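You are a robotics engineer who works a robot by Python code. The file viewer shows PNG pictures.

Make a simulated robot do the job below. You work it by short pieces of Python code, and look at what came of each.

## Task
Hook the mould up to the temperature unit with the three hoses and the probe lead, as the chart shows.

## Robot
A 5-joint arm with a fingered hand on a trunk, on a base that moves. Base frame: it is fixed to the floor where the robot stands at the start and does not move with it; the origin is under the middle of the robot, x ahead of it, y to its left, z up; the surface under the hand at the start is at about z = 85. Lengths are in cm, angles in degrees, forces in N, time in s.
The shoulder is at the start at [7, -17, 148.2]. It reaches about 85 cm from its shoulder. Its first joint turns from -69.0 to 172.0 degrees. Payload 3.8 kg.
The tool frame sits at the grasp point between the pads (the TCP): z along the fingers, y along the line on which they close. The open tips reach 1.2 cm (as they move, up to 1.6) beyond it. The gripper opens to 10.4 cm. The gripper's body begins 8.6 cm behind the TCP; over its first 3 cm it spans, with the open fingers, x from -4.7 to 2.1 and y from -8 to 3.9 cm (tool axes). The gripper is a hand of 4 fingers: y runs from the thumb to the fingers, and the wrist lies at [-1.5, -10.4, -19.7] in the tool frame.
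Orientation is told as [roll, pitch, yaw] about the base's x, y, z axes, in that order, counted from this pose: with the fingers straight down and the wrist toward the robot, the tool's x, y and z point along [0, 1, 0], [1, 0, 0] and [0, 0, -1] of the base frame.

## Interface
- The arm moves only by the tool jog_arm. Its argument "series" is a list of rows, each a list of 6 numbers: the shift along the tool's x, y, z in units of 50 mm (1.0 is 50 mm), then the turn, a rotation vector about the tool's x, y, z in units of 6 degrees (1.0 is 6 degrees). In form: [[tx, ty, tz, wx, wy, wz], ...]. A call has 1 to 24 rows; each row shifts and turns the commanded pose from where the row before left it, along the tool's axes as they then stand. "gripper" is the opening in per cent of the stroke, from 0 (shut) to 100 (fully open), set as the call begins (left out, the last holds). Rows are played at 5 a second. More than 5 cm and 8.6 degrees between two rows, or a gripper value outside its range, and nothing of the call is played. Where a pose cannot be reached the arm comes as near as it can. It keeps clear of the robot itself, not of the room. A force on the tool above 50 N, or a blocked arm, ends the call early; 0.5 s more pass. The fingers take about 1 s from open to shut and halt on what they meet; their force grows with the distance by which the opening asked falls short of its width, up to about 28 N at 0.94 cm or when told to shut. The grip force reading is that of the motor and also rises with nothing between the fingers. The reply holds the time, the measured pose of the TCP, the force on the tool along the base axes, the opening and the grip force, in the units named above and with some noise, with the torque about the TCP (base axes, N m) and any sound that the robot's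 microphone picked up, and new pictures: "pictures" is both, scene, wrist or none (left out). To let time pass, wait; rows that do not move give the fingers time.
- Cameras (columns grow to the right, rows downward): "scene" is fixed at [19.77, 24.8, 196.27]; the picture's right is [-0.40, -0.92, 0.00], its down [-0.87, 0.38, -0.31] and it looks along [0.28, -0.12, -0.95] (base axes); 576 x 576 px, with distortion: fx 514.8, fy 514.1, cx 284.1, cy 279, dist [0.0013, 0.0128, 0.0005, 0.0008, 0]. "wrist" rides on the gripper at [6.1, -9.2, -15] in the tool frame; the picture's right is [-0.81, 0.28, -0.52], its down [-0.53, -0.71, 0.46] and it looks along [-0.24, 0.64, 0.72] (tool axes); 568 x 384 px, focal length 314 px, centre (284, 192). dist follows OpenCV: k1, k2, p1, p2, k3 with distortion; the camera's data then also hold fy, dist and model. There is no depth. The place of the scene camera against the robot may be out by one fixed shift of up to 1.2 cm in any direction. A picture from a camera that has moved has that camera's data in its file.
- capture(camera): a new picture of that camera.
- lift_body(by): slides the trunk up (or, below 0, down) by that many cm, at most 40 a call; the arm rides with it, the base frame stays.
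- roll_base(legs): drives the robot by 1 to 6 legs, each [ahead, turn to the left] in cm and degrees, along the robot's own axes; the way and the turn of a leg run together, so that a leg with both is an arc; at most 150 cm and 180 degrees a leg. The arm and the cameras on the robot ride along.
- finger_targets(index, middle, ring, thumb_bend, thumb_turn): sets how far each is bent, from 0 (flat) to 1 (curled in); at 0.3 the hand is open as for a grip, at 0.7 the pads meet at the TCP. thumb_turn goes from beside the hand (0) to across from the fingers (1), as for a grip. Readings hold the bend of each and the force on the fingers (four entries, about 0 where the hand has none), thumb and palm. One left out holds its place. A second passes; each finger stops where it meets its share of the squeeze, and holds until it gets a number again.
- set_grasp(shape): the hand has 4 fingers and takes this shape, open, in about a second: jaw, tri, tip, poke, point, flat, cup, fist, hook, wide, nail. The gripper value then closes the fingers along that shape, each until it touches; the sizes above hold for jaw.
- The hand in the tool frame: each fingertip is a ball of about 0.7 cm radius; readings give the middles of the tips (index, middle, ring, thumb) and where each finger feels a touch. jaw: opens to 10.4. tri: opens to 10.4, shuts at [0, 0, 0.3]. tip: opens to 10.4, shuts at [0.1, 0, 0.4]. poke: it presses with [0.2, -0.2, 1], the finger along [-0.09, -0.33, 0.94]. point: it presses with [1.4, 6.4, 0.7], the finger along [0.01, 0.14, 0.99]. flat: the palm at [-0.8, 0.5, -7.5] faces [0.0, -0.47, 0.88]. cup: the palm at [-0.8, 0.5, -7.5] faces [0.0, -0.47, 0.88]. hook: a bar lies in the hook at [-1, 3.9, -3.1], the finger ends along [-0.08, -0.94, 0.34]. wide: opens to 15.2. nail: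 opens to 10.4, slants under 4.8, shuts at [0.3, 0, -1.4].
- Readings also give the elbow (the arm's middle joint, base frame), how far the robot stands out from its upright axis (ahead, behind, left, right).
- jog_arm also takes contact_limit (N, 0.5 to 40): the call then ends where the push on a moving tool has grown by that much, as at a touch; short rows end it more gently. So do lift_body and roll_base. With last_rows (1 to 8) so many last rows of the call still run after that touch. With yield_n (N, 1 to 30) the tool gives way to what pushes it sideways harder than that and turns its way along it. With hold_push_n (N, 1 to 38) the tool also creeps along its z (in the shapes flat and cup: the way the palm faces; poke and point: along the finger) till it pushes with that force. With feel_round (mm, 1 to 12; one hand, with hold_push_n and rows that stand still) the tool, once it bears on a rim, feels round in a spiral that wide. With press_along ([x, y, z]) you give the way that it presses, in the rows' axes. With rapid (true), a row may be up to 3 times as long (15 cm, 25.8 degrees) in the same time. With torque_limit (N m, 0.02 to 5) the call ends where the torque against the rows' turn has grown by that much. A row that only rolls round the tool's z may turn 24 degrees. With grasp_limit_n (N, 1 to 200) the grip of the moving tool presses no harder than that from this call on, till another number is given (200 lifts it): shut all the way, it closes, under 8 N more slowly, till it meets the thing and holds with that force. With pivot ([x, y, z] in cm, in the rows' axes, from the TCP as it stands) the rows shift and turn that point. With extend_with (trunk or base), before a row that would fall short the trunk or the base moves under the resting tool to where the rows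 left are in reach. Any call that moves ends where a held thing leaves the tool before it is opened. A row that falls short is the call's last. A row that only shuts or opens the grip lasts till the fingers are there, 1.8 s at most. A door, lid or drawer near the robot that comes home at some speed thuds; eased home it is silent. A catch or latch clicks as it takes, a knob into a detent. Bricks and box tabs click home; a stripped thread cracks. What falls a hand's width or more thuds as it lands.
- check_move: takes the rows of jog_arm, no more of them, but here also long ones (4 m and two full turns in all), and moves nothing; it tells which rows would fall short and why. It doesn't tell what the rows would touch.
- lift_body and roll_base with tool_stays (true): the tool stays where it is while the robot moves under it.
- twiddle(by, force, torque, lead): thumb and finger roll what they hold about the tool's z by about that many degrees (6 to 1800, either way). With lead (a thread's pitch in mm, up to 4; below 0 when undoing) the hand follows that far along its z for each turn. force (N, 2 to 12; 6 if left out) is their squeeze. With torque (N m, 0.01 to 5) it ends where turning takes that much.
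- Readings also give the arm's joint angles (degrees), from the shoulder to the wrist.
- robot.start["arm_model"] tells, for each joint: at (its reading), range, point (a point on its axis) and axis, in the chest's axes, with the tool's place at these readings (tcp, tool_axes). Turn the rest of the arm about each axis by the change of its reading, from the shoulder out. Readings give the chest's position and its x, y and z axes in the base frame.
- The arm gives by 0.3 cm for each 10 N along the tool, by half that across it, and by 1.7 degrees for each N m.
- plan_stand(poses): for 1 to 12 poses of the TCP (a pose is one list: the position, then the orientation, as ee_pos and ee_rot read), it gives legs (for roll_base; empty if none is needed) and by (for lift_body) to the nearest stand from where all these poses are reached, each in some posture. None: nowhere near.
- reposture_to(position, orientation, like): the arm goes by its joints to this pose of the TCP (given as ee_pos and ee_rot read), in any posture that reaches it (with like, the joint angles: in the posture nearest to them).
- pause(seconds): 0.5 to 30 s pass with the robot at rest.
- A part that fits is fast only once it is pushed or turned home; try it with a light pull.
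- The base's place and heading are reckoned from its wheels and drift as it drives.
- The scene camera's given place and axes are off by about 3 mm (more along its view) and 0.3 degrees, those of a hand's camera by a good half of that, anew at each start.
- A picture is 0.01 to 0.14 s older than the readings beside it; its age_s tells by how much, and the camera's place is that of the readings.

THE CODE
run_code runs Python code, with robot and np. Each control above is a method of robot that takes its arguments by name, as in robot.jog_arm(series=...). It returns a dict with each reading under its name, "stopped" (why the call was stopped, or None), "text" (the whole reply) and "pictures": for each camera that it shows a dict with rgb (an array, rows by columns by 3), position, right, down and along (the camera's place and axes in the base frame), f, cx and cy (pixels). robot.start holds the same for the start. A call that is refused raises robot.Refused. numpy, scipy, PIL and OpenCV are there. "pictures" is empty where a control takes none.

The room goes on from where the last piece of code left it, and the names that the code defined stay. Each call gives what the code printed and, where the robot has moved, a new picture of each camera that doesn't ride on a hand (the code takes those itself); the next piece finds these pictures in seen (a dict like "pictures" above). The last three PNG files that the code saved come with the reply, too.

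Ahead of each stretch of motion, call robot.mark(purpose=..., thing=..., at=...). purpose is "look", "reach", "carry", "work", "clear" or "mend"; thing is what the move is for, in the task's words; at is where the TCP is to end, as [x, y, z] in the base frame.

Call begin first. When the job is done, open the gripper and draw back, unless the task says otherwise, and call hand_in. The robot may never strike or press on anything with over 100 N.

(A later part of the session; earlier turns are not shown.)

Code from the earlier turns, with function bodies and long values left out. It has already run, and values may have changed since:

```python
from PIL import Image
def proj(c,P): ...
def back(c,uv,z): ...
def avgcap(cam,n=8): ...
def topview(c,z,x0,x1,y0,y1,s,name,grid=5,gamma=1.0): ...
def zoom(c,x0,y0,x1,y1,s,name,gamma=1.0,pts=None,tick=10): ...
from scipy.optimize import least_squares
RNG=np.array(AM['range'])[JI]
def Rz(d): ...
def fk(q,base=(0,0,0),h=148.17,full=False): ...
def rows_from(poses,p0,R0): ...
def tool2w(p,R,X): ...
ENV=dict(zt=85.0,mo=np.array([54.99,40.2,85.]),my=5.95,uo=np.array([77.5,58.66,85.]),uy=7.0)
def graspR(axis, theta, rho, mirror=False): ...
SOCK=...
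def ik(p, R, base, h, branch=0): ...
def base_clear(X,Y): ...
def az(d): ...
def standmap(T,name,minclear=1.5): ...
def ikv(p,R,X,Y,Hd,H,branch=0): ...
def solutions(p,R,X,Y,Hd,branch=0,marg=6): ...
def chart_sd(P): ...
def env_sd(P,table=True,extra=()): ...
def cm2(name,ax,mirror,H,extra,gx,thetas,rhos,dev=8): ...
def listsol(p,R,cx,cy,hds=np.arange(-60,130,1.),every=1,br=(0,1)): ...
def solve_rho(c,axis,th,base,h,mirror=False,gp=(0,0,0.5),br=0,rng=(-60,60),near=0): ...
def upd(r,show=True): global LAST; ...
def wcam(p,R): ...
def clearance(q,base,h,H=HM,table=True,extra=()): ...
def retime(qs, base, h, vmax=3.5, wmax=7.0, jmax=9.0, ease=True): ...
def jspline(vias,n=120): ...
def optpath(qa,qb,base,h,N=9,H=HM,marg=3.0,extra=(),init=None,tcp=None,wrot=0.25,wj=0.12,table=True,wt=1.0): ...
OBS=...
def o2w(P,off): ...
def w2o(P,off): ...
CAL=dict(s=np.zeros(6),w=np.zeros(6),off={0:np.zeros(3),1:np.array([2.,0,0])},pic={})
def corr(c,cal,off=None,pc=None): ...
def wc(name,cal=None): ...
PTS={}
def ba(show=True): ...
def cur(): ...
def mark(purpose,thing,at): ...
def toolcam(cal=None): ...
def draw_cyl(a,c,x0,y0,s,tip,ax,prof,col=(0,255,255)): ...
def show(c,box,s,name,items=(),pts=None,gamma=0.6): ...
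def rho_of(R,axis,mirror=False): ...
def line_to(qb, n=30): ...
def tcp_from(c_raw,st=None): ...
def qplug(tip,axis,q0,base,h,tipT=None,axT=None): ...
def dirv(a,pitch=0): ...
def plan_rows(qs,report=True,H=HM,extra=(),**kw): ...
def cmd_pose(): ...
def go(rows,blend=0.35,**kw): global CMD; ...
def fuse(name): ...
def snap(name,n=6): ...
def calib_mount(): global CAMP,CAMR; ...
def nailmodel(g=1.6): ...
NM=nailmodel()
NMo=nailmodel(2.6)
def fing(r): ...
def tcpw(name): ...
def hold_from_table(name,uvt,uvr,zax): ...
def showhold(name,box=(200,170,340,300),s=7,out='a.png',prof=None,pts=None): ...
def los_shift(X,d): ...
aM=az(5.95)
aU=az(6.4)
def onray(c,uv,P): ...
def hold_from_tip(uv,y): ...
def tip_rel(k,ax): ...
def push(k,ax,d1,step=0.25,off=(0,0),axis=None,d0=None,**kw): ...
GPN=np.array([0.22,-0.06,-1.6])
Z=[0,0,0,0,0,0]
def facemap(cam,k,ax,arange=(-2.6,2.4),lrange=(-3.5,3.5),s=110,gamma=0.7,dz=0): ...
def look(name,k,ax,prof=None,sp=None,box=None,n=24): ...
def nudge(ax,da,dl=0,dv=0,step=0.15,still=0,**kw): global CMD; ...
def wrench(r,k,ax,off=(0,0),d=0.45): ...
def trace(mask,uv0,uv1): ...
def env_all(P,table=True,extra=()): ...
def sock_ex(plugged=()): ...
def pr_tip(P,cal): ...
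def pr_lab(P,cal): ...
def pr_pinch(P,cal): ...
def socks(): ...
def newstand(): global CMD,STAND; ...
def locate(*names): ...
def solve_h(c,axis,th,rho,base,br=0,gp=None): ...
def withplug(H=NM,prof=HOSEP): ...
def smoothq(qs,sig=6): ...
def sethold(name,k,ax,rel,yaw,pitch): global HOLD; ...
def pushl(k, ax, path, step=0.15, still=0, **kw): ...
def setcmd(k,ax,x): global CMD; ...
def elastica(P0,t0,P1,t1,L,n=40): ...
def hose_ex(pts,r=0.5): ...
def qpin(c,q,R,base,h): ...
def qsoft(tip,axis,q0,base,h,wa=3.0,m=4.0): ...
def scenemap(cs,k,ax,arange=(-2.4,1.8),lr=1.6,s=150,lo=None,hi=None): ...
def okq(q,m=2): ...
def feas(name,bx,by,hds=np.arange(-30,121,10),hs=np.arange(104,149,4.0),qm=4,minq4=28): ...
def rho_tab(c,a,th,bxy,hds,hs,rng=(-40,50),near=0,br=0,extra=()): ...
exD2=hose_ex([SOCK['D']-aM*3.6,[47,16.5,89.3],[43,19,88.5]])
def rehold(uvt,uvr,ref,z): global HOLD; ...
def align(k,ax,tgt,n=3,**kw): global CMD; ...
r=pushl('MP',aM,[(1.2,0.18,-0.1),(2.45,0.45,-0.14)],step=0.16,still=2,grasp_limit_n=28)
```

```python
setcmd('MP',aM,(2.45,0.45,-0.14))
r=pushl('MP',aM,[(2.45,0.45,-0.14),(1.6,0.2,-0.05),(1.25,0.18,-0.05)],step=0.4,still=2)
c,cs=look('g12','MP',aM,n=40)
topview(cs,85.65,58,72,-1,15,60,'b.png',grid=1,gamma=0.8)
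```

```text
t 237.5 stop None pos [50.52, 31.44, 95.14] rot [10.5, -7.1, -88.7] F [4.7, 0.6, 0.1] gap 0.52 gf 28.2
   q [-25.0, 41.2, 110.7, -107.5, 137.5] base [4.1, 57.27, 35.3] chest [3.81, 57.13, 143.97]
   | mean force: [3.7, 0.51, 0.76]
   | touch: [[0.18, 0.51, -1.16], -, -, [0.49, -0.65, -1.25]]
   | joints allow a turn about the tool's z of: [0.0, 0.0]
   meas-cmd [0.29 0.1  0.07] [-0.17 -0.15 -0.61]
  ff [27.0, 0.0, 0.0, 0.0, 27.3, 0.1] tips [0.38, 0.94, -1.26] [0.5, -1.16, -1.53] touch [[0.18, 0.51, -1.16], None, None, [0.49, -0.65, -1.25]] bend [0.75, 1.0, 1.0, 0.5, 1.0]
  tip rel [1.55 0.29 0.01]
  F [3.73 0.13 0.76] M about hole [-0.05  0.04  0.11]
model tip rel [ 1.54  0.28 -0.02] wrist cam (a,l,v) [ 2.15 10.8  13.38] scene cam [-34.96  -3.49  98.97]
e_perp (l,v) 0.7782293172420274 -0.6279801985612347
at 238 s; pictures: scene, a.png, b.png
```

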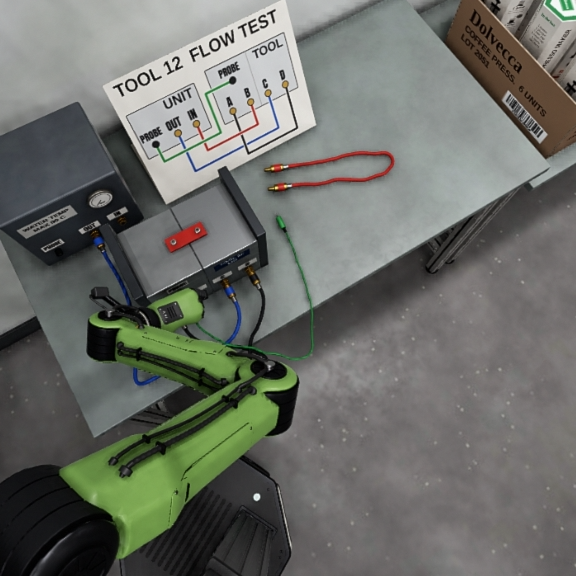

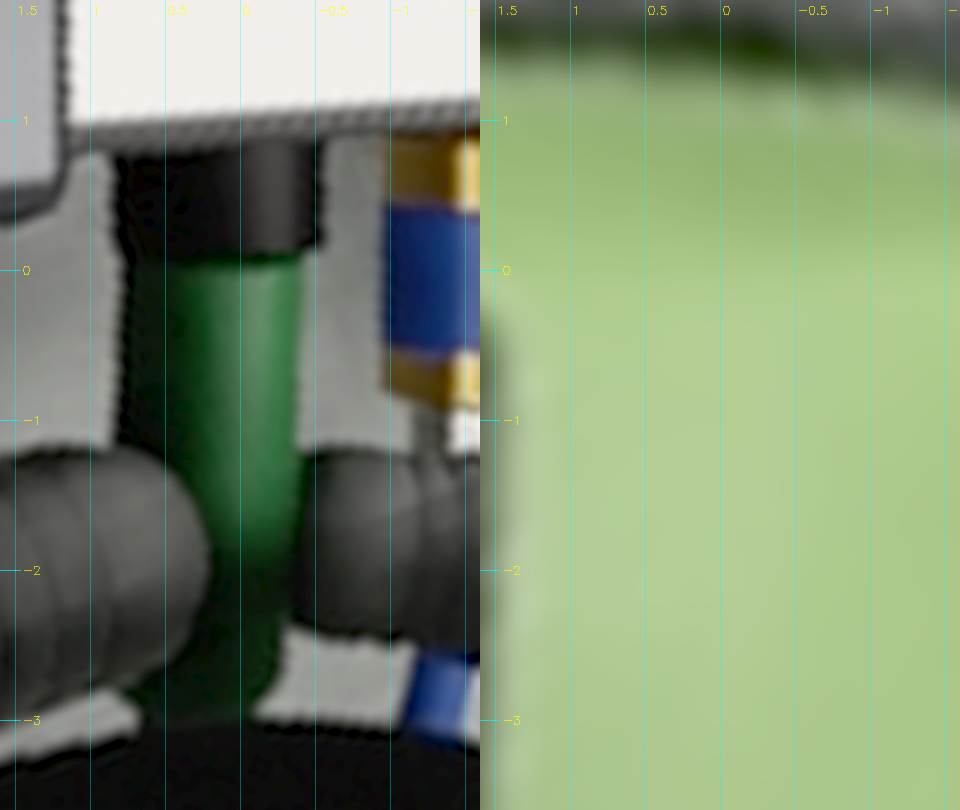

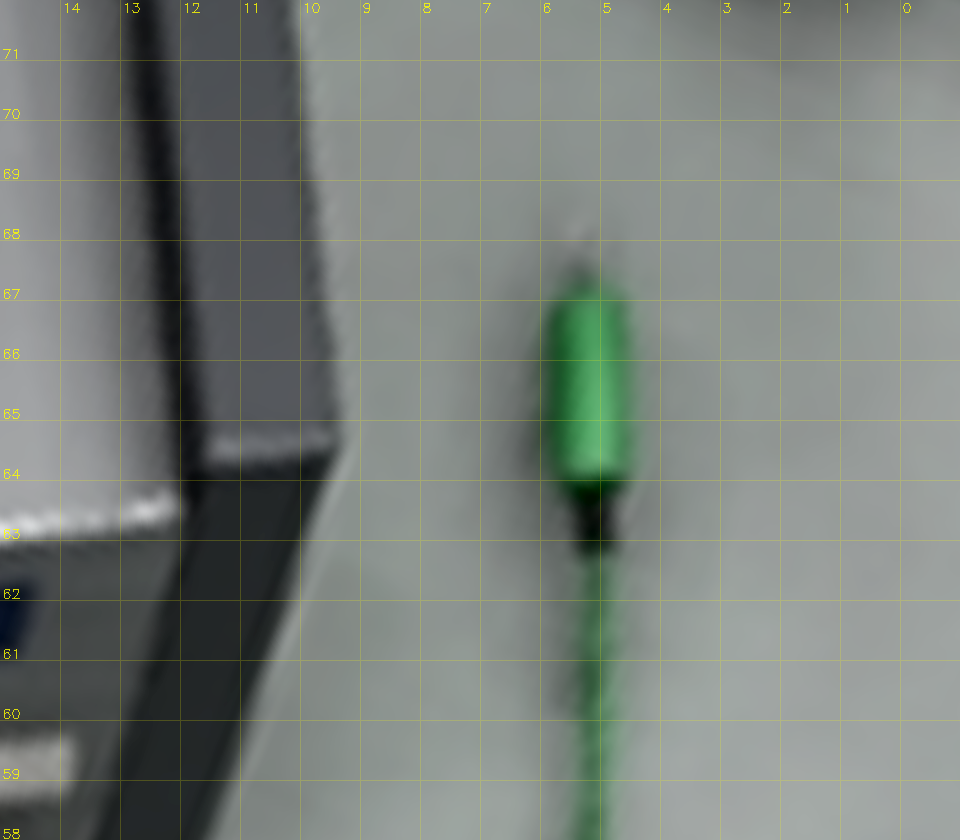

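```python
p0,R0,q0,base,h=cur()
rb=[(np.array([x,y+0.6,z]),np.array([x+0.05,y-0.5,z]),0.7) for z in (87.97,99.5) for x,y in ((61.3,12.25),(69.0,13.0))]
exR=sock_ex(('A','C','D','OUT','MP'))+rb+exD2
def scan(c,psis,ths,b,H=NMo):
    for psi in psis:
        out=[]
        for th in ths:
            for x,q in solve_h(np.array(c,float),dirv(psi,0),th,0.3,b):
                if x<148.6 and okq(q,1):
                    cl=clearance(q,b,x,H,False,exR); out.append('th%d h%.0f q%s c%.1f/%.1f'%(th,x,q.round(0).astype(int).tolist(),cl[0],cl[1]))
        if out: print('   psi',psi,out)
for b in ((base[0],base[1],35.2),(base[0],base[1],22),(12,40,30)):
    print(b); print('  start'); scan((65.2,6.8,85.8),(85,95),(5,15),b)
    print('  end'); scan((63,-2.3,85.8),(60,75,90),(5,15),b)
    print('  pick'); scan((63,-3.7,85.75),(-15,0,15),(8,15),b)
```

```text
(np.float64(5.0177870073647535), np.float64(56.86821533311486), 35.2)
  start
   psi 85 ['th5 h128 q[-53, 77, 46, 24, 113] c-0.9/3.8', 'th15 h125 q[-49, 76, 37, 39, 117] c0.5/5.7']
   psi 95 ['th5 h126 q[-52, 78, 40, 35, 105] c0.3/4.6', 'th15 h121 q[-49, 79, 30, 52, 112] c2.2/5.8']
  end
   psi 60 ['th5 h125 q[-61, 79, 39, 19, 137] c3.3/7.8', 'th15 h124 q[-52, 75, 29, 32, 135] c5.7/9.8']
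   psi 75 ['th5 h122 q[-55, 77, 28, 36, 121] c5.5/9.2']
  pick
(np.float64(5.0177870073647535), np.float64(56.86821533311486), 22)
  start
  end
  pick
(12, 40, 30)
  start
   psi 85 ['th5 h134 q[-51, 74, 91, -18, 105] c-0.9/3.8', 'th15 h135 q[-47, 69, 83, -4, 105] c0.5/6.8']
   psi 95 ['th5 h134 q[-51, 74, 87, -8, 97] c0.3/5.4', 'th15 h134 q[-49, 72, 80, 6, 101] c2.2/8.4']
  end
   psi 60 ['th5 h136 q[-55, 73, 85, -25, 125] c3.3/8.7', 'th15 h140 q[-41, 58, 70, -10, 111] c5.7/11.7']
   psi 75 ['th5 h138 q[-48, 66, 75, -10, 104] c5.5/11.4', 'th15 h138 q[-44, 62, 66, 5, 105] c8.1/13.8']
   psi 90 ['th5 h137 q[-49, 67, 70, 5, 94] c8.2/14.0', 'th15 h136 q[-48, 67, 63, 19, 99] c10.6/13.8']
  pick
   psi 0 ['th15 h148 q[-10, 39, 50, -49, 129] c1.1/1.1']
   psi 15 ['th15 h147 q[-18, 42, 56, -40, 122] c3.4/3.6']
at 238 s; pictures: none, as the robot has not moved
```

```python
def best(c,a,th,rho,bxy,hds,H=NM,table=False,br=0,hr=(104,148.6)):
    out=[]
    for hd in hds:
        b=(bxy[0],bxy[1],hd)
        for x,q in solve_h(np.array(c,float),a,th,rho,b,br):
            if hr[0]<x<hr[1] and okq(q,3) and q[2]>28: out.append('%d:h%.0f/q4=%d/a%.0f'%(hd,x,q[2],clearance(q,b,x,H,table)[1]))
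    return ' '.join(out)
hds=np.arange(-10,101,10)
for bxy in ((12,40),(13.5,36),(15.5,32)):
    print(bxy,base_clear(np.array([bxy[0]*1.]),np.array([bxy[1]*1.])).round(1))
    print('  push0',best((65.2,6.8,85.8),dirv(95,0),15,0.3,bxy,hds)); print('  push1',best((62,-3,85.8),dirv(75,0),15,0.3,bxy,hds))
    for psi in (-20,-5,10): print('  pick',psi,best((62,-4.2,85.75),dirv(psi,0),15,0.3,bxy,hds))
    for rho in (0,15,30): print('  UP',rho,best(SOCK['UP']-aU*1.9,aU,15,rho,bxy,hds))
    print('  R1',best((73.7,1.2,85.88),dirv(77,0),15,0.3,bxy,hds)); print('  B',best(SOCK['B']-aM*3,aM,15,-14,bxy,hds))
    print('  IN',best(SOCK['IN']-aU*0.8,aU,0,-82,bxy,hds),'|',best(SOCK['IN']-aU*0.8,aU,0,-82,bxy,hds,br=1))
```

```text
(12, 40) [2.]
  push0 30:h134/q4=80/a8 40:h141/q4=62/a8 50:h146/q4=36/a8
  push1 20:h132/q4=81/a14 30:h139/q4=64/a14 40:h145/q4=37/a14
  pick -20 10:h127/q4=92/a0 20:h142/q4=65/a0
  pick -5 10:h131/q4=90/a1 20:h142/q4=70/a1
  pick 10 0:h124/q4=100/a3 10:h136/q4=84/a3 20:h143/q4=70/a3 30:h148/q4=55/a3
  UP 0 70:h145/q4=66/a7
  UP 15 80:h144/q4=59/a9
  UP 30 90:h142/q4=48/a12
  R1 30:h128/q4=72/a10 40:h134/q4=58/a10 50:h139/q4=36/a8
  B 40:h136/q4=130/a8 50:h144/q4=115/a8
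  IN 60:h131/q4=65/a2 70:h135/q4=53/a2 80:h137/q4=37/a2 | 40:h118/q4=82/a1
(13.5, 36) [2.8]
  push0 30:h135/q4=88/a8 40:h142/q4=69/a8
  push1 20:h133/q4=89/a14 30:h142/q4=69/a14
  pick -20 20:h139/q4=79/a0
  pick -5 10:h127/q4=103/a1 20:h139/q4=84/a1 30:h147/q4=64/a1
  pick 10 0:h117/q4=114/a3 10:h132/q4=99/a3 20:h140/q4=86/a3 30:h145/q4=73/a3
  UP 0 
  UP 15 
  UP 30 
  R1 40:h136/q4=66/a10 50:h143/q4=40/a9
  B 50:h137/q4=131/a8 60:h145/q4=116/a8
  IN 60:h131/q4=73/a2 70:h136/q4=61/a2 80:h139/q4=47/a2 | 40:h116/q4=90/a2 50:h126/q4=82/a2
(15.5, 32) [3.7]
  push0 30:h135/q4=96/a8 40:h144/q4=75/a8
  push1 20:h134/q4=97/a14 30:h145/q4=70/a14
  pick -20 20:h136/q4=94/a0 30:h147/q4=68/a0
  pick -5 20:h135/q4=99/a1 30:h144/q4=81/a1
  pick 10 10:h127/q4=113/a3 20:h136/q4=101/a3 30:h142/q4=89/a3 40:h146/q4=79/a3
  UP 0 
  UP 15 90:h148/q4=38/a10
  UP 30 
  R1 30:h130/q4=90/a11 40:h139/q4=72/a11 50:h147/q4=40/a10
  B 60:h136/q4=134/a8
  IN 70:h136/q4=70/a2 80:h140/q4=56/a2 90:h143/q4=37/a2 | 40:h114/q4=97/a1 50:h125/q4=90/a2
at 238 s; pictures: none, as the robot has not moved
```

```python
p0,R0,q0,base,h=cur(); pin0=p0+R0@np.array(GPN); bT=(11.5,41.0,25.0)
def qtool(c,psi,th,q0,base,h,wa=6,m=5):
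    xa=graspR(dirv(psi,0),th,0)[:,0]
    def res(q):
        p,R=fk(q,base,h); return np.r_[p+R@np.array(GPN)-c,(R[:,0]-xa)*wa]
    return least_squares(res,np.clip(q0,RNG[:,0]+m+.1,RNG[:,1]-m-.1),bounds=(RNG[:,0]+m,RNG[:,1]-m)).x
qt=qtool(np.array([41,24,105.]),30,10,q0,base,h); p,R,J=fk(qt,base,h,True); print(qt,p+R@np.array(GPN),R[:,0],R[:,2],J.round(0))
d=np.array(bT[:2])-np.array(base[:2]); L=np.linalg.norm(d); hb=np.degrees(np.arctan2(-d[1],-d[0])); legs=[[0,hb-base[2]],[-L,0],[0,bT[2]-hb]]; print(legs)
stands=[(base[0],base[1],x) for x in np.linspace(base[2],hb,12)]+[(base[0]+d[0]*t,base[1]+d[1]*t,hb) for t in np.linspace(0,1,5)]+[(bT[0],bT[1],x) for x in np.linspace(hb,bT[2],14)]
exM=exR+hose_ex([SOCK['MP']-aM*3.6,SOCK['MP']-aM*9+[0,0,-1],SOCK['MP']-aM*14+[0,0,-4]],0.3)
cl=np.array([clearance(qt,b,h,NMo,extra=exM) for b in stands]); print(cl.min(0),min(base_clear(np.array([b[0]]),np.array([b[1]]))[0] for b in stands))
qu=qpin(pin0+[0,0.3,2.6]-aM*1.0,q0,R0,base,h); print(qu,q0)
qs=optpath(qu,qt,base,h,N=7,H=NMo,marg=np.array([1.5,2,2.5,3,3,3,3]),extra=exM)
qs=smoothq(jspline(np.vstack([q0,(q0+qu)/2,qs[::10],qs[-1:]])),2)
rows,poses=plan_rows(qs,H=NMo,extra=exM,vmax=3.0)
for p,R in poses: print((p+R@np.array(GPN)).round(1), (env_sd(tool2w(p,R,NMo[:,:3]),True,exM)-NMo[:,3]).min().round(1))
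```

```text
[ -61.     62.29  133.28 -110.    153.04] [ 41.5   24.35 104.28] [0.94 0.35 0.06] [ 0.17 -0.29 -0.94] [[ 17.  53. 144.]
 [ 20.  47. 144.]
 [ 28.  15. 134.]
 [ 34.  38. 118.]
 [ 35.  34. 115.]]
[[0, np.float64(76.95968312260203)], [np.float64(-17.141159328936617), 0], [0, np.float64(-87.2201603580068)]]
[-0.69 13.07] 2.0096522773586543
[ -25.96   42.64  115.95 -113.61  138.22] [ -25.    41.2  110.7 -107.5  137.5]
rows 7 max [0.44 0.36 0.36 0.3  0.17 0.72] hand clear 0.8 at 0 arm 10.4
[51.2 31.5 98. ] 0.8
[49.8 30.9 99.7] 1.9
[ 47.8  29.2 100.8] 3.1
[ 45.7  27.6 101.9] 4.5
[ 43.7  26.  103.1] 6.0
[ 42.2  24.9 103.9] 7.4
[ 41.5  24.4 104.3] 8.2
at 238 s; pictures: none, as the robot has not moved
```

```python
cl=np.array([clearance(qt,b,148.3,NMo,extra=exM) for b in stands]); print(cl.min(0)); assert cl[:,0].min()>3
mark('clear','probe plug in the mould',poses[-1][0])
r=go([Z,Z]+rows,gripper=19)
r=upd(robot.lift_body(by=148.3-h)); CMD=None
mark('reach','probe lead, free plug',np.array([65,7,84.3]))
r=upd(robot.roll_base(legs=[[float(a),float(b)] for a,b in legs])); newstand()
c=snap('h1'); Image.fromarray(c['rgb']).resize((1136,768),Image.LANCZOS).save('a.png'); print(cur()[3:])
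```

```text
[ 3.64 16.91]
t 241.4 stop None pos [40.49, 24.04, 102.77] rot [3.2, -19.6, -70.4] F [-1.0, -0.7, -0.3] gap 2.01 gf 0.0
   q [-60.5, 62.3, 133.2, -110.4, 152.2] base [4.1, 57.27, 35.3] chest [3.81, 56.83, 143.84]
   | joints allow a turn about the tool's z of: [0.0, 0.0]
   meas-cmd [ 0.13  0.05 -0.01] [-0.23 -0.24 -0.4 ]
t 242.6 stop None pos [40.48, 23.85, 107.09] rot [3.2, -19.7, -70.4] F [0.3, -0.3, -0.4] gap 2.01 gf 0.0
   q [-60.5, 62.4, 133.4, -110.6, 152.2] base [4.1, 57.27, 35.3] chest [3.76, 57.1, 148.1]
t 251.0 stop None pos [40.98, 2.31, 107.14] rot [3.2, -19.7, -80.6] F [-0.6, 0.3, 0.8] gap 2.01 gf 0.1
   q [-60.7, 62.6, 133.5, -110.6, 152.4] base [10.87, 41.38, 25.0] chest [10.7, 41.34, 148.04]
((np.float64(11.917479408085358), np.float64(41.082448174834646), np.float64(25.047222139208714)), 148.04)
at 251 s; pictures: scene, a.png
```

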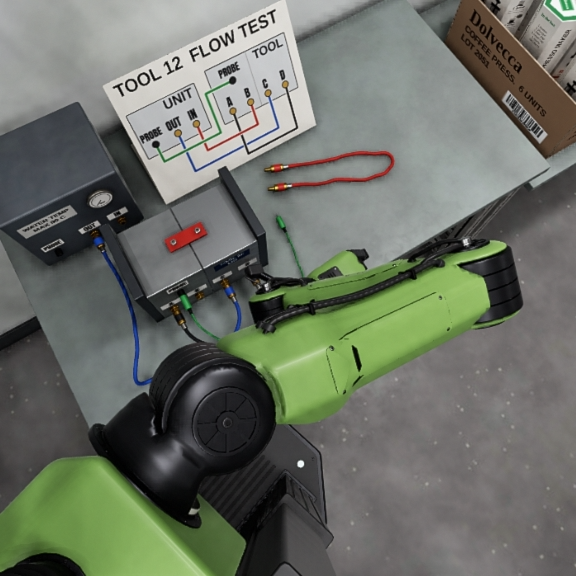

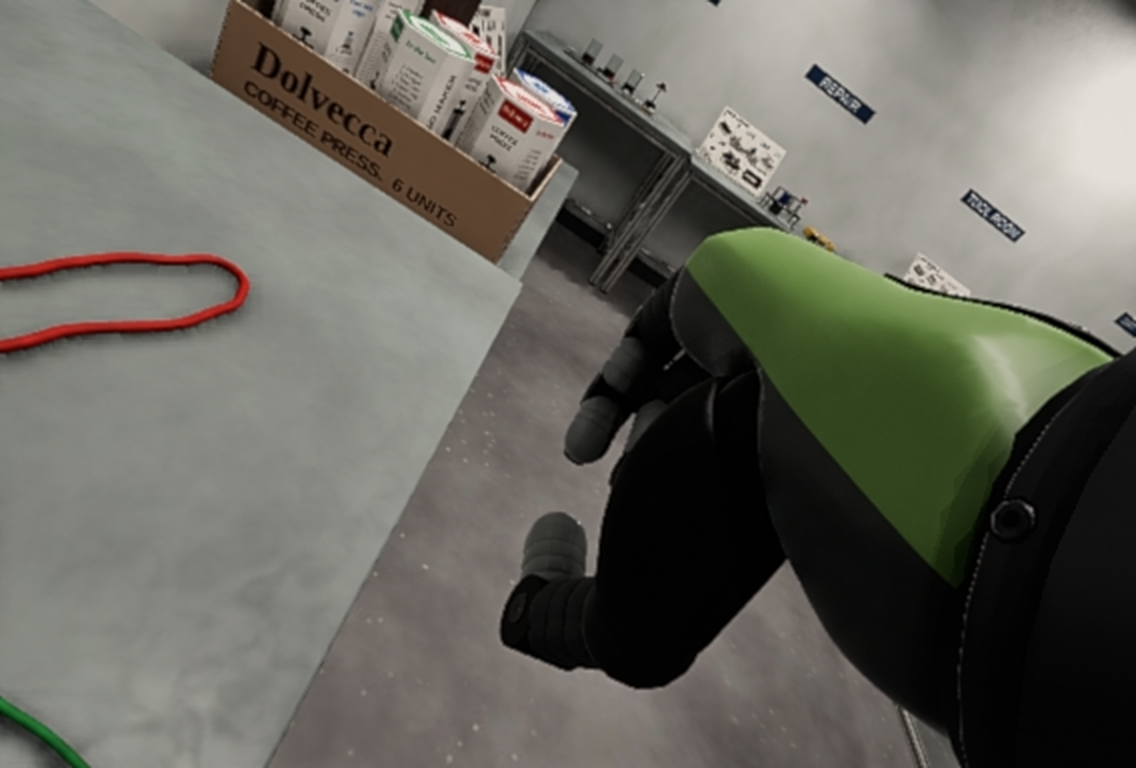

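```python
p0,R0,q0,base,h=cur()
def sweep_q(c,psi,th,q0,base,hx,wr=3.0,wp=0.25,wt=0.25):
    def res(q):
        p,R=fk(q,base,hx); ps=np.degrees(np.arctan2(R[0,1],-R[1,1])); t=np.degrees(np.arcsin(np.clip(-R[2,0],-1,1)))*-1
        return np.r_[(p+R@np.array(GPN)-c)*30,np.degrees(np.arcsin(R[2,1]))*wr,(ps-psi)*wp,(t-th)*wt]
    s=least_squares(res,q0,bounds=(RNG[:,0]+2,RNG[:,1]-2)); return s.x,s.fun[3:]/[wr,wp,wt]
def sweep_pts(n=9):
    out=[]
    for t in np.linspace(0,1,n):
        an=np.radians(-2.3-30*t); out.append((np.array([40+25.5*np.cos(an),8+25.5*np.sin(an),85.95]),95-30*t))
    return out
for hx in (130,132,134):
    q=np.array([-49,72,80,6,101.]); print(hx)
    for c_,psi in sweep_pts(5):
        q,e=sweep_q(c_,psi,15,q,base,hx); print('  ',c_.round(1),q.round(0),e.round(1),np.round(clearance(q,base,hx,NM,False,exR),1))
```

```text
130
   [65.5  7.  86. ] [-50.  82.  82.  11. 106.] [-0.   2.8  2.6] [2.9 9.3]
   [65.1  3.7 86. ] [-49.  79.  74.  20. 108.] [-0.1  7.4  6.8] [ 6.8 13.1]
   [64.3  0.4 86. ] [-48.  76.  67.  28. 110.] [-0.1 11.7 10.3] [10.1 12.6]
   [63.1 -2.7 86. ] [-46.  73.  59.  35. 111.] [-0.1 15.9 13.4] [13.  12.1]
   [61.6 -5.6 86. ] [-44.  70.  52.  42. 112.] [-0.1 20.  16.4] [15.9 11.5]
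132
   [65.5  7.  86. ] [-46.  74.  86.  -3. 114.] [  0.4 -16.    6.8] [0.9 7.6]
   [65.1  3.7 86. ] [-50.  78.  82.   0. 110.] [ 0.  -2.  -0.6] [3.4 9.8]
   [64.3  0.4 86. ] [-48.  75.  72.  15. 109.] [-0.1  6.4  4.5] [ 8.2 13.4]
   [63.1 -2.7 86. ] [-47.  72.  64.  25. 110.] [-0.1 11.9  8.8] [12.3 12.8]
   [61.6 -5.6 86. ] [-45.  69.  55.  33. 111.] [-0.1 16.7 12.5] [15.8 12.2]
134
   [65.5  7.  86. ] [-40.  64.  82.  -2. 116.] [  0.5 -25.4  15. ] [1.5 8.2]
   [65.1  3.7 86. ] [-42.  67.  80.  -1. 116.] [  0.4 -17.2  10.3] [ 3.7 10.2]
   [64.3  0.4 86. ] [-46.  71.  77.  -1. 114.] [ 0.2 -7.4  4. ] [ 5.7 12.2]
   [63.1 -2.7 86. ] [-48.  71.  71.   8. 110.] [-0.1  5.4  1.8] [ 9.4 13.8]
   [61.6 -5.6 86. ] [-45.  68.  60.  22. 110.] [-0.1 12.5  7.5] [14.1 13. ]
at 251 s; pictures: none, as the robot has not moved
```

```python
def sweep_pts(n=9):
    return [((1-t)**2*np.array([65.5,7.1,85.98])+2*t*(1-t)*np.array([64,1,85.98])+t**2*np.array([59.8,-4.6,85.98]),95-20*t) for t in np.linspace(0,1,n)]
for hx in (130.5,131.5,132.5):
    q=np.array([-49,72,80,6,101.]); print(hx)
    for c_,psi in sweep_pts(5):
        q,e=sweep_q(c_,psi,13,q,base,hx,wr=1.0,wp=0.4,wt=1.0); print('  ',c_.round(1),q.round(0),e.round(1),np.round(clearance(q,base,hx,NM,False,exR),1),np.round(clearance(q,base,hx,NM)[0],2))
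```

```text
130.5
   [65.5  7.1 86. ] [-51.  83.  86.   3. 106.] [-0.4  1.5  0.2] [1.5 7.7] 0.08
   [64.6  4.1 86. ] [-53.  83.  78.  15. 104.] [-1.8 10.1  1.9] [ 5.5 11.7] 0.07
   [63.3  1.1 86. ] [-53.  81.  71.  24. 102.] [-2.4 16.7  3.4] [ 9.2 14.3] 0.06
   [61.7 -1.8 86. ] [-54.  80.  65.  31. 101.] [-2.8 22.   4.6] [12.  14.2] 0.05
   [59.8 -4.6 86. ] [-54.  77.  59.  38. 100.] [-3.1 26.7  5.7] [14.5 14.1] 0.04
131.5
   [65.5  7.1 86. ] [-48.  77.  87.  -3. 103.] [ 2.4 -4.  -0.1] [0.9 6.9] 0.01
   [64.6  4.1 86. ] [-52.  81.  81.   7. 106.] [-1.2  3.9  0.6] [ 4.2 10.5] 0.09
   [63.3  1.1 86. ] [-53.  80.  74.  17. 104.] [-2.4 11.7  2.1] [ 8.1 14.3] 0.06
   [61.7 -1.8 86. ] [-53.  78.  67.  26. 102.] [-3.  17.9  3.5] [11.8 14.3] 0.04
   [59.8 -4.6 86. ] [-54.  76.  61.  33. 101.] [-3.4 23.1  4.7] [14.7 14.2] 0.03
132.5
   [65.5  7.1 86. ] [-44.  72.  87.  -6.  99.] [ 4.9 -6.7  0.1] [1.  6.7] -0.06
   [64.6  4.1 86. ] [-49.  77.  83.   0. 105.] [ 0.9 -1.6 -0.1] [3.3 9.5] 0.05
   [63.3  1.1 86. ] [-52.  78.  76.  10. 106.] [-1.9  6.1  0.9] [ 7.  13.2] 0.08
   [61.7 -1.8 86. ] [-53.  77.  70.  20. 104.] [-3.  13.3  2.3] [10.8 14.5] 0.04
   [59.8 -4.6 86. ] [-53.  75.  63.  28. 103.] [-3.6 19.2  3.6] [14.6 14.4] 0.03
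at 251 s; pictures: none, as the robot has not moved
```

```python
hS=130.7; c_,psi=sweep_pts()[0]
qS,e=sweep_q(c_+[0,-0.8,0],98,15,np.array([-51,83,86,3,106.]),base,hS,wr=1.0,wp=0.4,wt=1.0); print(qS,e)
qs=optpath(q0,qS,base,h,N=9,H=NMo,marg=4.5,extra=exM)
rows,poses=plan_rows(smoothq(qs,2),H=NMo,extra=exM,vmax=3.5,wmax=7.8)
print([(p+R@np.array(GPN)).round(0).tolist() for p,R in poses[::2]]); print(robot.check_move(series=rows)['text'][:200])
r=go(rows,gripper=9)
c=snap('h2'); Image.fromarray(c['rgb']).resize((1136,768),Image.LANCZOS).save('a.png')
```

```text
[-49.94  80.65  83.22   6.27 104.55] [ 0.59 -2.15 -0.29]
rows 15 max [0.49 0.25 0.27 0.41 0.47 1.23] hand clear 4.4 at 7 arm 14.4
[[43.0, 3.0, 108.0], [48.0, 3.0, 106.0], [53.0, 4.0, 104.0], [57.0, 4.0, 102.0], [60.0, 5.0, 101.0], [63.0, 5.0, 101.0], [65.0, 6.0, 102.0], [65.0, 6.0, 103.0]]
every row is in reach
fingertips at the last pose, as now bent (base frame): [[66.1, 6.8, 103.2], [64.2, 4.6, 106.1], [64.0, 2.8, 106.6], [62.6, 6.3, 103.3]]
t 254.3 stop None pos [64.45, 6.57, 101.94] rot [14.4, -0.7, 6.2] F [0.5, -0.2, -0.1] gap 0.88 gf 0.0
   q [-49.9, 80.7, 83.0, 6.3, 104.2] base [10.87, 41.38, 25.0] chest [10.73, 41.34, 148.04]
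   | joints allow a turn about the tool's z of: [0.0, 0.0]
   meas-cmd [ 0.14 -0.15  0.22] [-0.01 -0.3  -0.4 ]
at 254 s; pictures: scene, a.png
```

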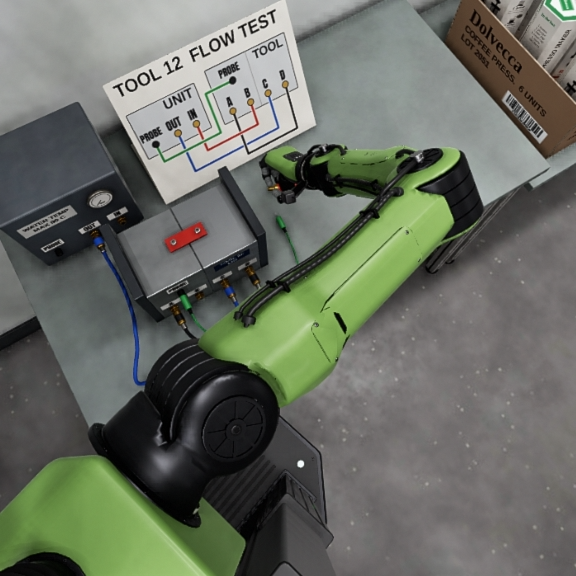

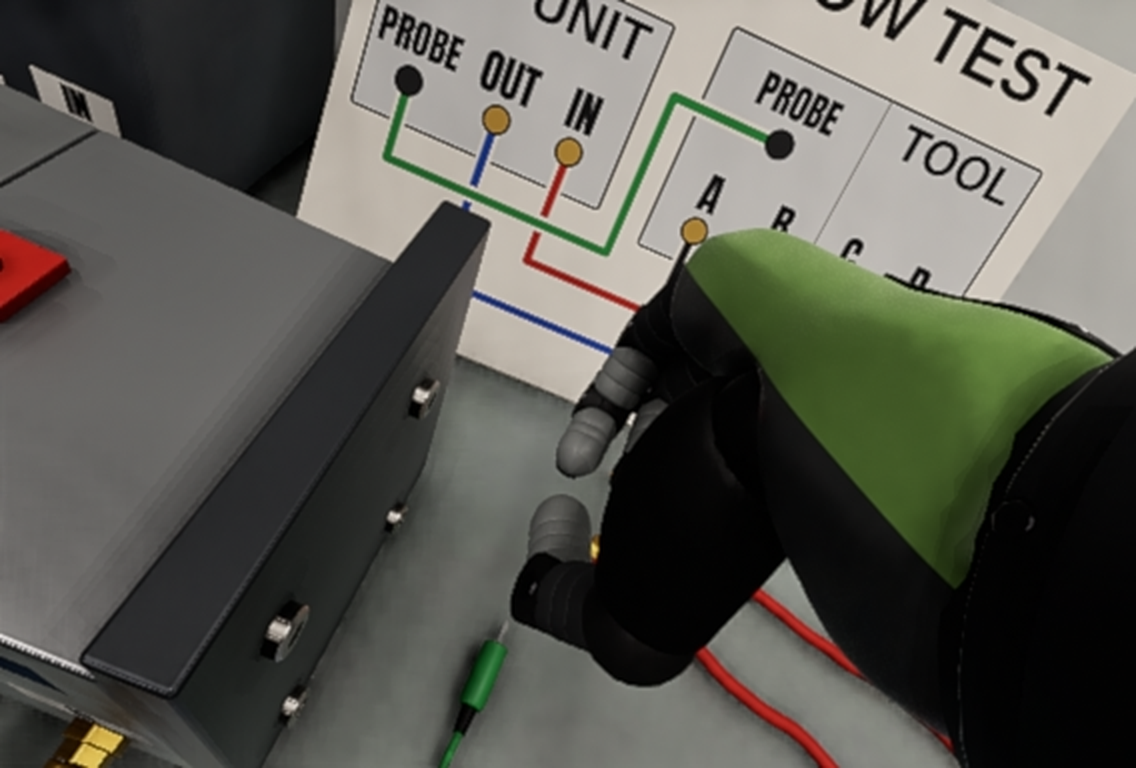

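```python
cs=corr(avgcap('scene',16),CAL['s']); c=wc('h2')
E=ENV; Rm=Rz(E['my']); corners={'Rfo':(0,-27.7,18.1),'Rfi':(0,-25.9,18.1),'Rbo':(16.95,-27.7,18.1),'Rbi':(16.95,-25.9,18.1)}
CP={k:E['mo']+Rm@np.array(v) for k,v in corners.items()}
a=zoom(cs,210,160,280,250,8,None,0.7,list(CP.values())); Image.fromarray(a).save('a.png')
P=list(CP.values())+[PTS['INtl'],PTS['INtr'],np.array([65.5,5.15,85.65])]
print(proj(c,P).round(1)); print(proj(cs,P[:4]).round(1))
b1=zoom(c,0,20,80,80,6,None,0.6,P); b2=zoom(c,200,80,280,140,6,None,0.6,P); b3=zoom(c,25,305,105,365,6,None,0.6,P); b4=zoom(c,205,305,285,365,6,None,0.6,P)
Image.fromarray(np.vstack([np.hstack([b1,b2]),np.hstack([b3,b4])])).save('b.png')
```

```text
[[ 70.4 350.9]
 [ 24.6 332.4]
 [238.8 110.7]
 [216.1 100.2]
 [  6.5  30. ]
 [ 48.8  48.5]
 [238.5 334.3]]
[[265.5 233.5]
 [257.4 237.6]
 [226.1 166.2]
 [218.2 169.9]]
at 254 s; pictures: a.png, b.png
```

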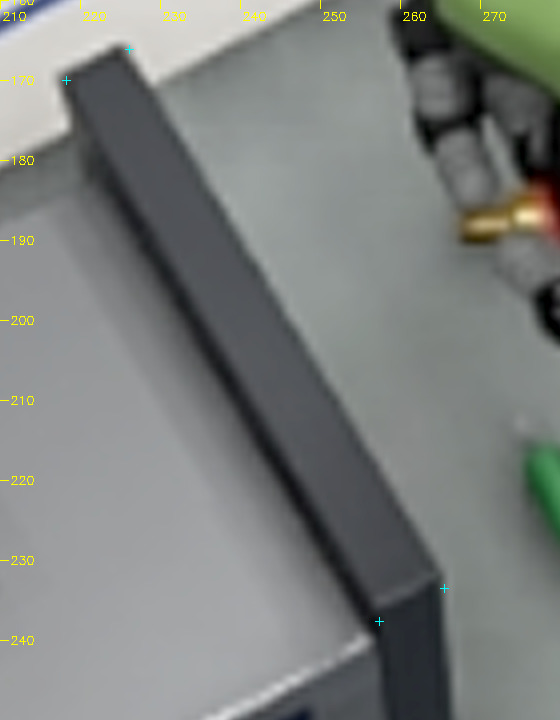

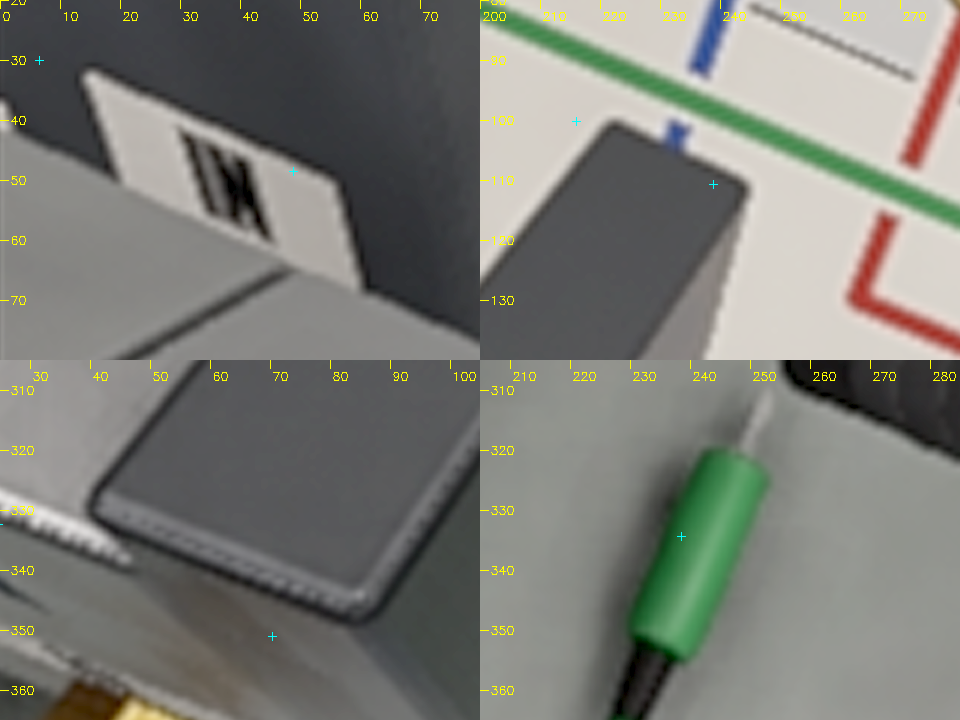

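```python
for k,uv in zip(('Rfo','Rfi','Rbo','Rbi'),((264.8,231.8),(256.6,236.0),(225.3,165.4),(217.3,169.2))): PTS[k]=back(cs,[uv],103.05)[0]
PTS['Gc']=np.array([65.5,5.17,85.65]); print({k:PTS[k] for k in ('Rfo','Rfi','Rbo','Rbi')})
OBS['h2']={'Rfo':(86.0,346.5),'Rfi':(40.0,329.0),'Rbo':(245.3,110.5),'Rbi':(222.0,99.6),'INtl':(13.6,31.5),'INtr':(56.2,50.3),'Gc':(241.6,337.0)}
locate('h2'); p0,R0,q0,base,h=cur(); print(base,h)
c=wc('h2'); print('plug seen at',back(c,[(241.6,337.0)],85.65))
for hx in (130.2,130.7,131.2):
    q=q0; print(hx)
    for c_,psi in sweep_pts(4):
        q,e=sweep_q(c_,psi+2,14,q,base,hx,wr=1.0,wp=0.4,wt=1.0); print('  ',c_.round(1),q.round(0),e.round(1),np.round(clearance(q,base,hx,NM,False,exR),1))
```

```text
{'Rfo': array([ 57.46,  11.79, 103.05]), 'Rfi': array([ 57.27,  13.59, 103.05]), 'Rbo': array([ 74.19,  13.57, 103.05]), 'Rbi': array([ 74.01,  15.38, 103.05])}
off [1.03 0.12 0.67] change [-0.2   0.34  0.64] res [-0.5 -0.3  0.8 -1.3 -0.4  2.1  0.3  2.4 -0.3  0.1 -1.1 -0.1 -0.4  0.5]
(np.float64(11.684852577407032), np.float64(40.87628675453269), np.float64(25.690218323827057)) 148.04
plug seen at [[65.56  5.15 85.65]]
130.2
   [65.5  7.1 86. ] [-52.  83.  83.   9. 104.] [-0.7  3.2  0.5] [2.4 8.6]
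   [64.2  3.1 86. ] [-53.  82.  74.  22. 102.] [-1.8 12.7  2.5] [ 7.3 13.5]
   [62.3 -0.8 86. ] [-53.  80.  65.  32. 101.] [-2.4 19.9  4.2] [11.2 14. ]
   [59.8 -4.6 86. ] [-54.  77.  58.  40.  99.] [-2.7 25.9  5.6] [14.5 13.9]
130.7
   [65.5  7.1 86. ] [-51.  82.  84.   5. 105.] [ 0.  -0.1 -0. ] [1.8 8. ]
   [64.2  3.1 86. ] [-52.  81.  75.  19. 103.] [-1.7 10.3  1.9] [ 6.9 13.1]
   [62.3 -0.8 86. ] [-53.  79.  66.  29. 101.] [-2.4 18.   3.6] [11.2 14.1]
   [59.8 -4.6 86. ] [-54.  76.  59.  38. 100.] [-2.8 24.3  5.1] [14.6 14. ]
131.2
   [65.5  7.1 86. ] [-49.  79.  86.   1. 104.] [ 1.2 -2.9 -0.3] [1.4 7.6]
   [64.2  3.1 86. ] [-52.  80.  76.  15. 104.] [-1.6  7.7  1.3] [ 6.4 12.6]
   [62.3 -0.8 86. ] [-53.  79.  67.  27. 102.] [-2.5 16.   3.1] [11.2 14.2]
   [59.8 -4.6 86. ] [-53.  76.  59.  36. 101.] [-3.  22.6  4.6] [14.7 14.1]
at 254 s; pictures: none, as the robot has not moved
```

```python
hS=130.6
qS,e=sweep_q(np.array([65.5,7.15,85.9]),97,14,q0,base,hS,wr=1.0,wp=0.4,wt=1.0); p,R=fk(qS,base,h); print(e,p-p0,[np.round(clearance(qS,base,x,NM,False,exR),1) for x in (145,140,135,hS)])
CMD=None; r=go(rows_from([(p,R)],p0,R0))
r=upd(robot.lift_body(by=-(h-hS)+2.0)); CMD=None
c=snap('h3'); p0,R0,q0,base,h=cur(); print(p0+R0@np.array(GPN)); zoom(c,190,170,330,330,6,'a.png',0.6,[PTS['Gc']])
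```

```text
[-0.01  0.02  0.  ] [-0.27  0.59 -0.21] [array([ 3.7, 14.7]), array([ 3.5, 11.2]), array([2.4, 8.7]), array([1.8, 8. ])]
t 255.1 stop None pos [64.09, 7.32, 101.64] rot [14.3, 0.1, 6.0] F [-0.5, 0.4, 0.2] gap 0.88 gf 0.0
   q [-50.7, 81.5, 84.7, 4.8, 105.1] base [10.87, 41.38, 25.0] chest [10.71, 41.44, 148.09]
   | joints allow a turn about the tool's z of: [30.0, 0.0]
   meas-cmd [-0.1   0.16 -0.09] [0.01 0.3  0.36]
t 257.4 stop None pos [64.19, 7.21, 86.28] rot [14.2, 0.0, 6.0] F [-0.1, 0.8, 0.2] gap 0.88 gf 0.1
   q [-50.6, 81.4, 84.6, 4.7, 105.0] base [10.87, 41.38, 25.0] chest [10.71, 41.31, 132.75]
[65.5   7.19 87.89]
at 257 s; pictures: scene, a.png
```

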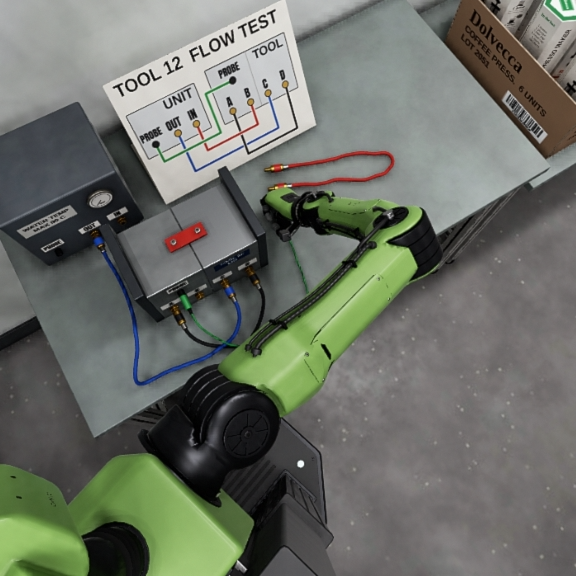

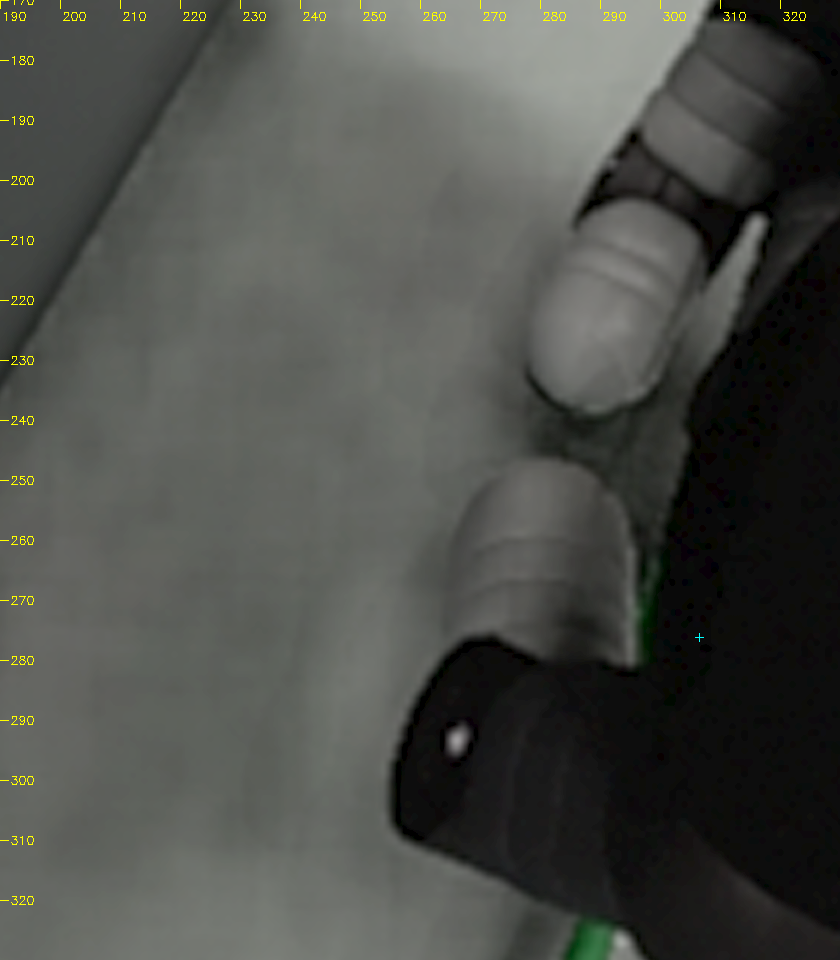

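```python
r=upd(robot.lift_body(by=-1.85,contact_limit=3)); CMD=None
p0,R0,q0,base,h=cur(); pin=p0+R0@np.array(GPN); print(pin)
zs=max(pin[2],86.05); qs=[q0]
for c_,psi in sweep_pts(12)[1:]:
    c_=c_.copy(); c_[2]=zs; q,e=sweep_q(c_,psi+2,13,qs[-1],base,h,wr=1.0,wp=0.4,wt=1.3); qs.append(q)
print(e)
rows,poses=plan_rows(np.array(qs),H=NM,extra=exR,vmax=1.1)
mark('work','probe lead, free plug: slide it clear of the mould',poses[-1][0])
r=go(rows); fing(r)
c=snap('h4'); zoom(c,190,170,400,384,4.5,'a.png',0.6)
cs=corr(avgcap('scene',16),CAL['s']); topview(cs,85.65,38,80,-18,25,22,'b.png',grid=5,gamma=0.8)
```

```text
t 259.0 stop None pos [64.09, 7.24, 84.43] rot [14.2, -0.1, 6.0] F [0.8, -0.7, -0.5] gap 0.88 gf 0.1
   q [-50.6, 81.2, 84.7, 4.7, 104.8] base [10.87, 41.38, 25.0] chest [10.79, 41.47, 130.99]
[65.4   7.22 86.03]
[-3.15 26.43  3.51]
rows 14 max [0.19 0.16 0.04 0.14 0.11 0.19] hand clear 0.1 at 12 arm 8.2
t 262.2 stop None pos [58.4, -4.45, 84.31] rot [16.2, 3.1, 13.0] F [1.3, 0.2, 4.1] gap 1.08 gf 0.1
   q [-54.8, 77.7, 59.8, 36.2, 97.5] base [10.87, 41.38, 25.0] chest [10.77, 41.31, 130.85]
   | touch: [[-0.36, 1.67, -1.48], [-1.05, 1.79, -2.28], -, -]
   | joints allow a turn about the tool's z of: [0.0, 0.0]
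   meas-cmd [ 0.16  0.03 -0.12] [ 0.02 -0.35 -0.25]
  ff [2.3, 3.7, 0.0, 0.0, 0.2, 0.1] tips [0.25, 1.3, -1.36] [0.3, -1.29, -1.52] touch [[-0.36, 1.67, -1.48], [-1.05, 1.79, -2.28], None, None] bend [0.74, 0.93, 0.95, 0.5, 1.0]
at 262 s; pictures: scene, a.png, b.png
```

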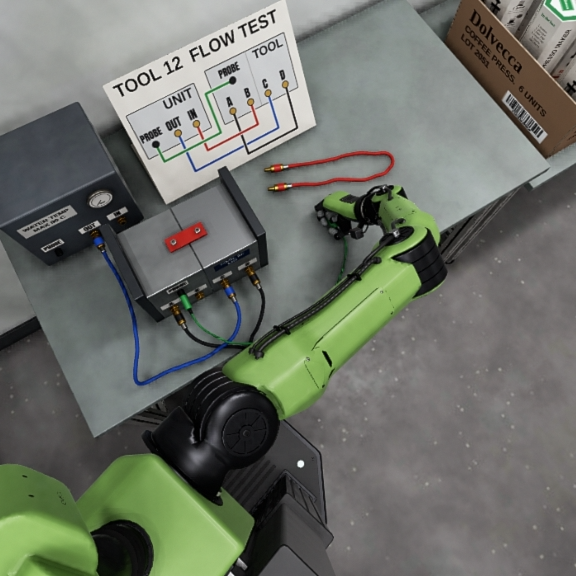

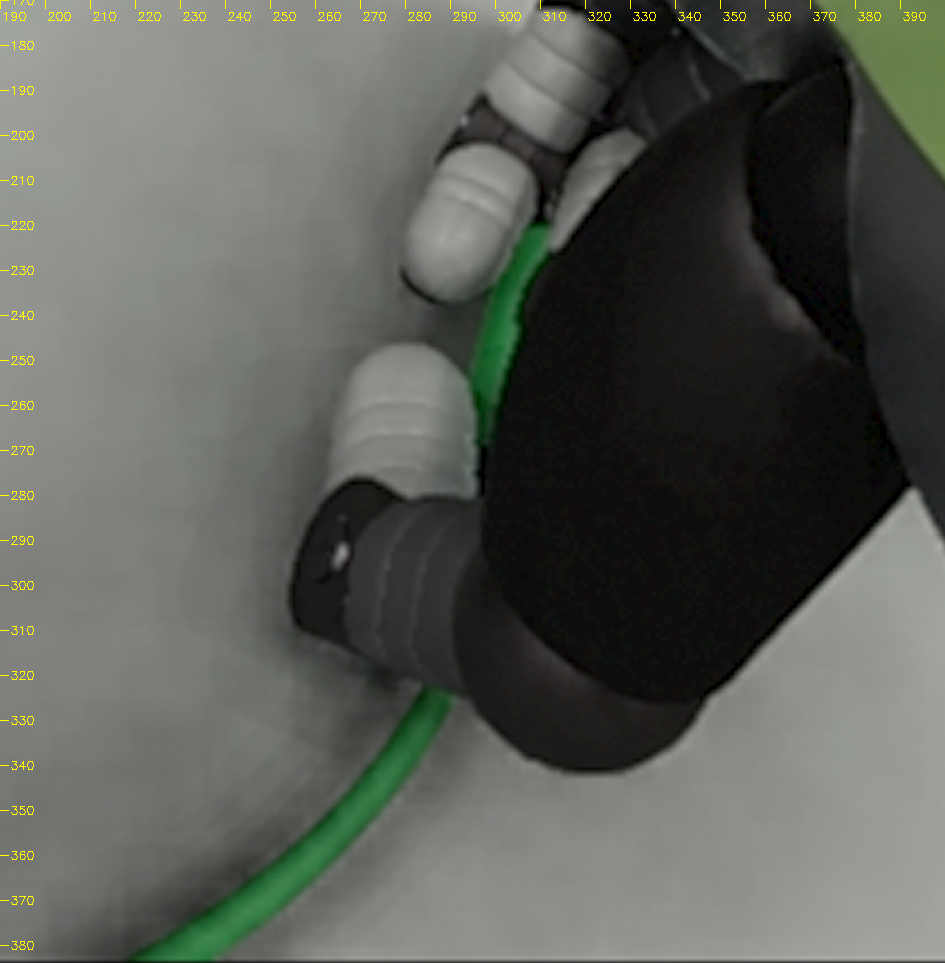

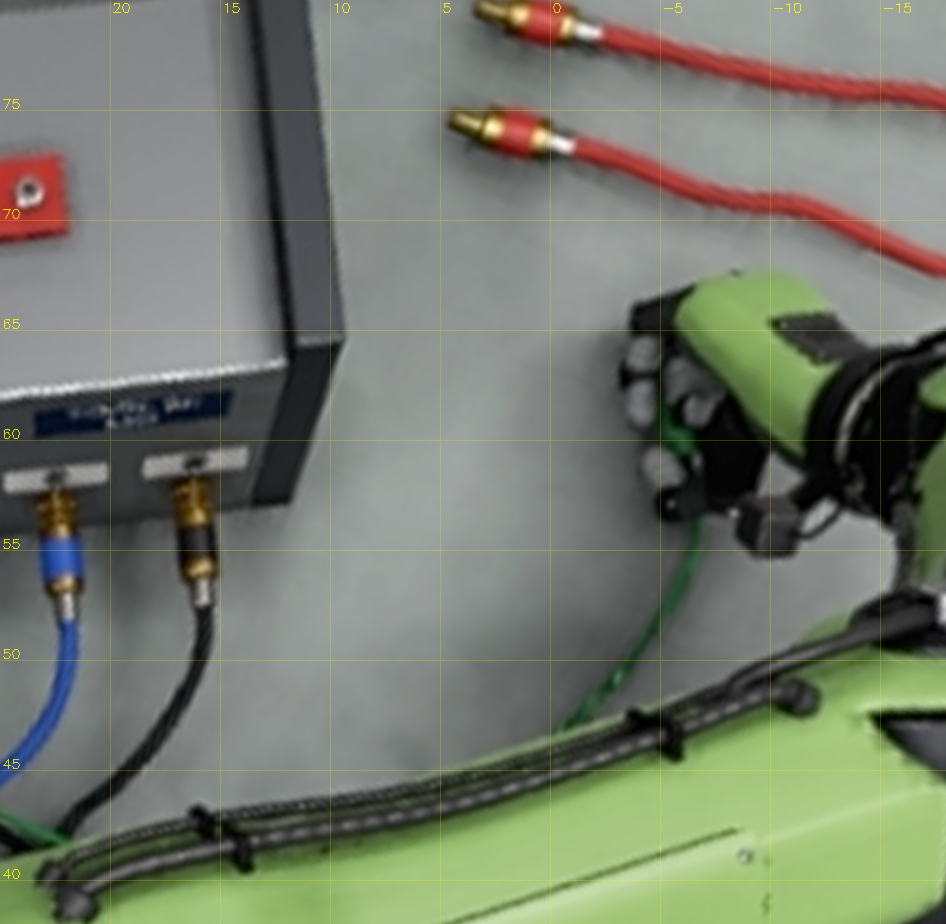

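```python
mark('reach','probe lead, free plug',np.array([60,-6,84.3]))
r=upd(robot.lift_body(by=14.0)); CMD=None; fing(r)
c=snap('h5'); Image.fromarray(c['rgb']).resize((1136,768),Image.LANCZOS).save('a.png')
cs=corr(avgcap('scene',24),CAL['s']); topview(cs,85.65,44,70,-16,10,36,'b.png',grid=2,gamma=0.8)
```

```text
t 264.4 stop None pos [58.33, -4.58, 98.25] rot [16.7, 3.4, 12.6] F [-0.5, 0.3, 1.4] gap 1.07 gf 0.0
   q [-54.8, 77.7, 59.6, 36.5, 98.0] base [10.87, 41.38, 25.0] chest [10.88, 41.24, 144.73]
  ff [0.1, 0.0, 0.0, 0.0, 0.1, 0.1] tips [0.35, 1.18, -1.42] [0.3, -1.29, -1.52] touch None bend [0.74, 0.93, 0.95, 0.5, 1.0]
at 264 s; pictures: scene, a.png, b.png
```

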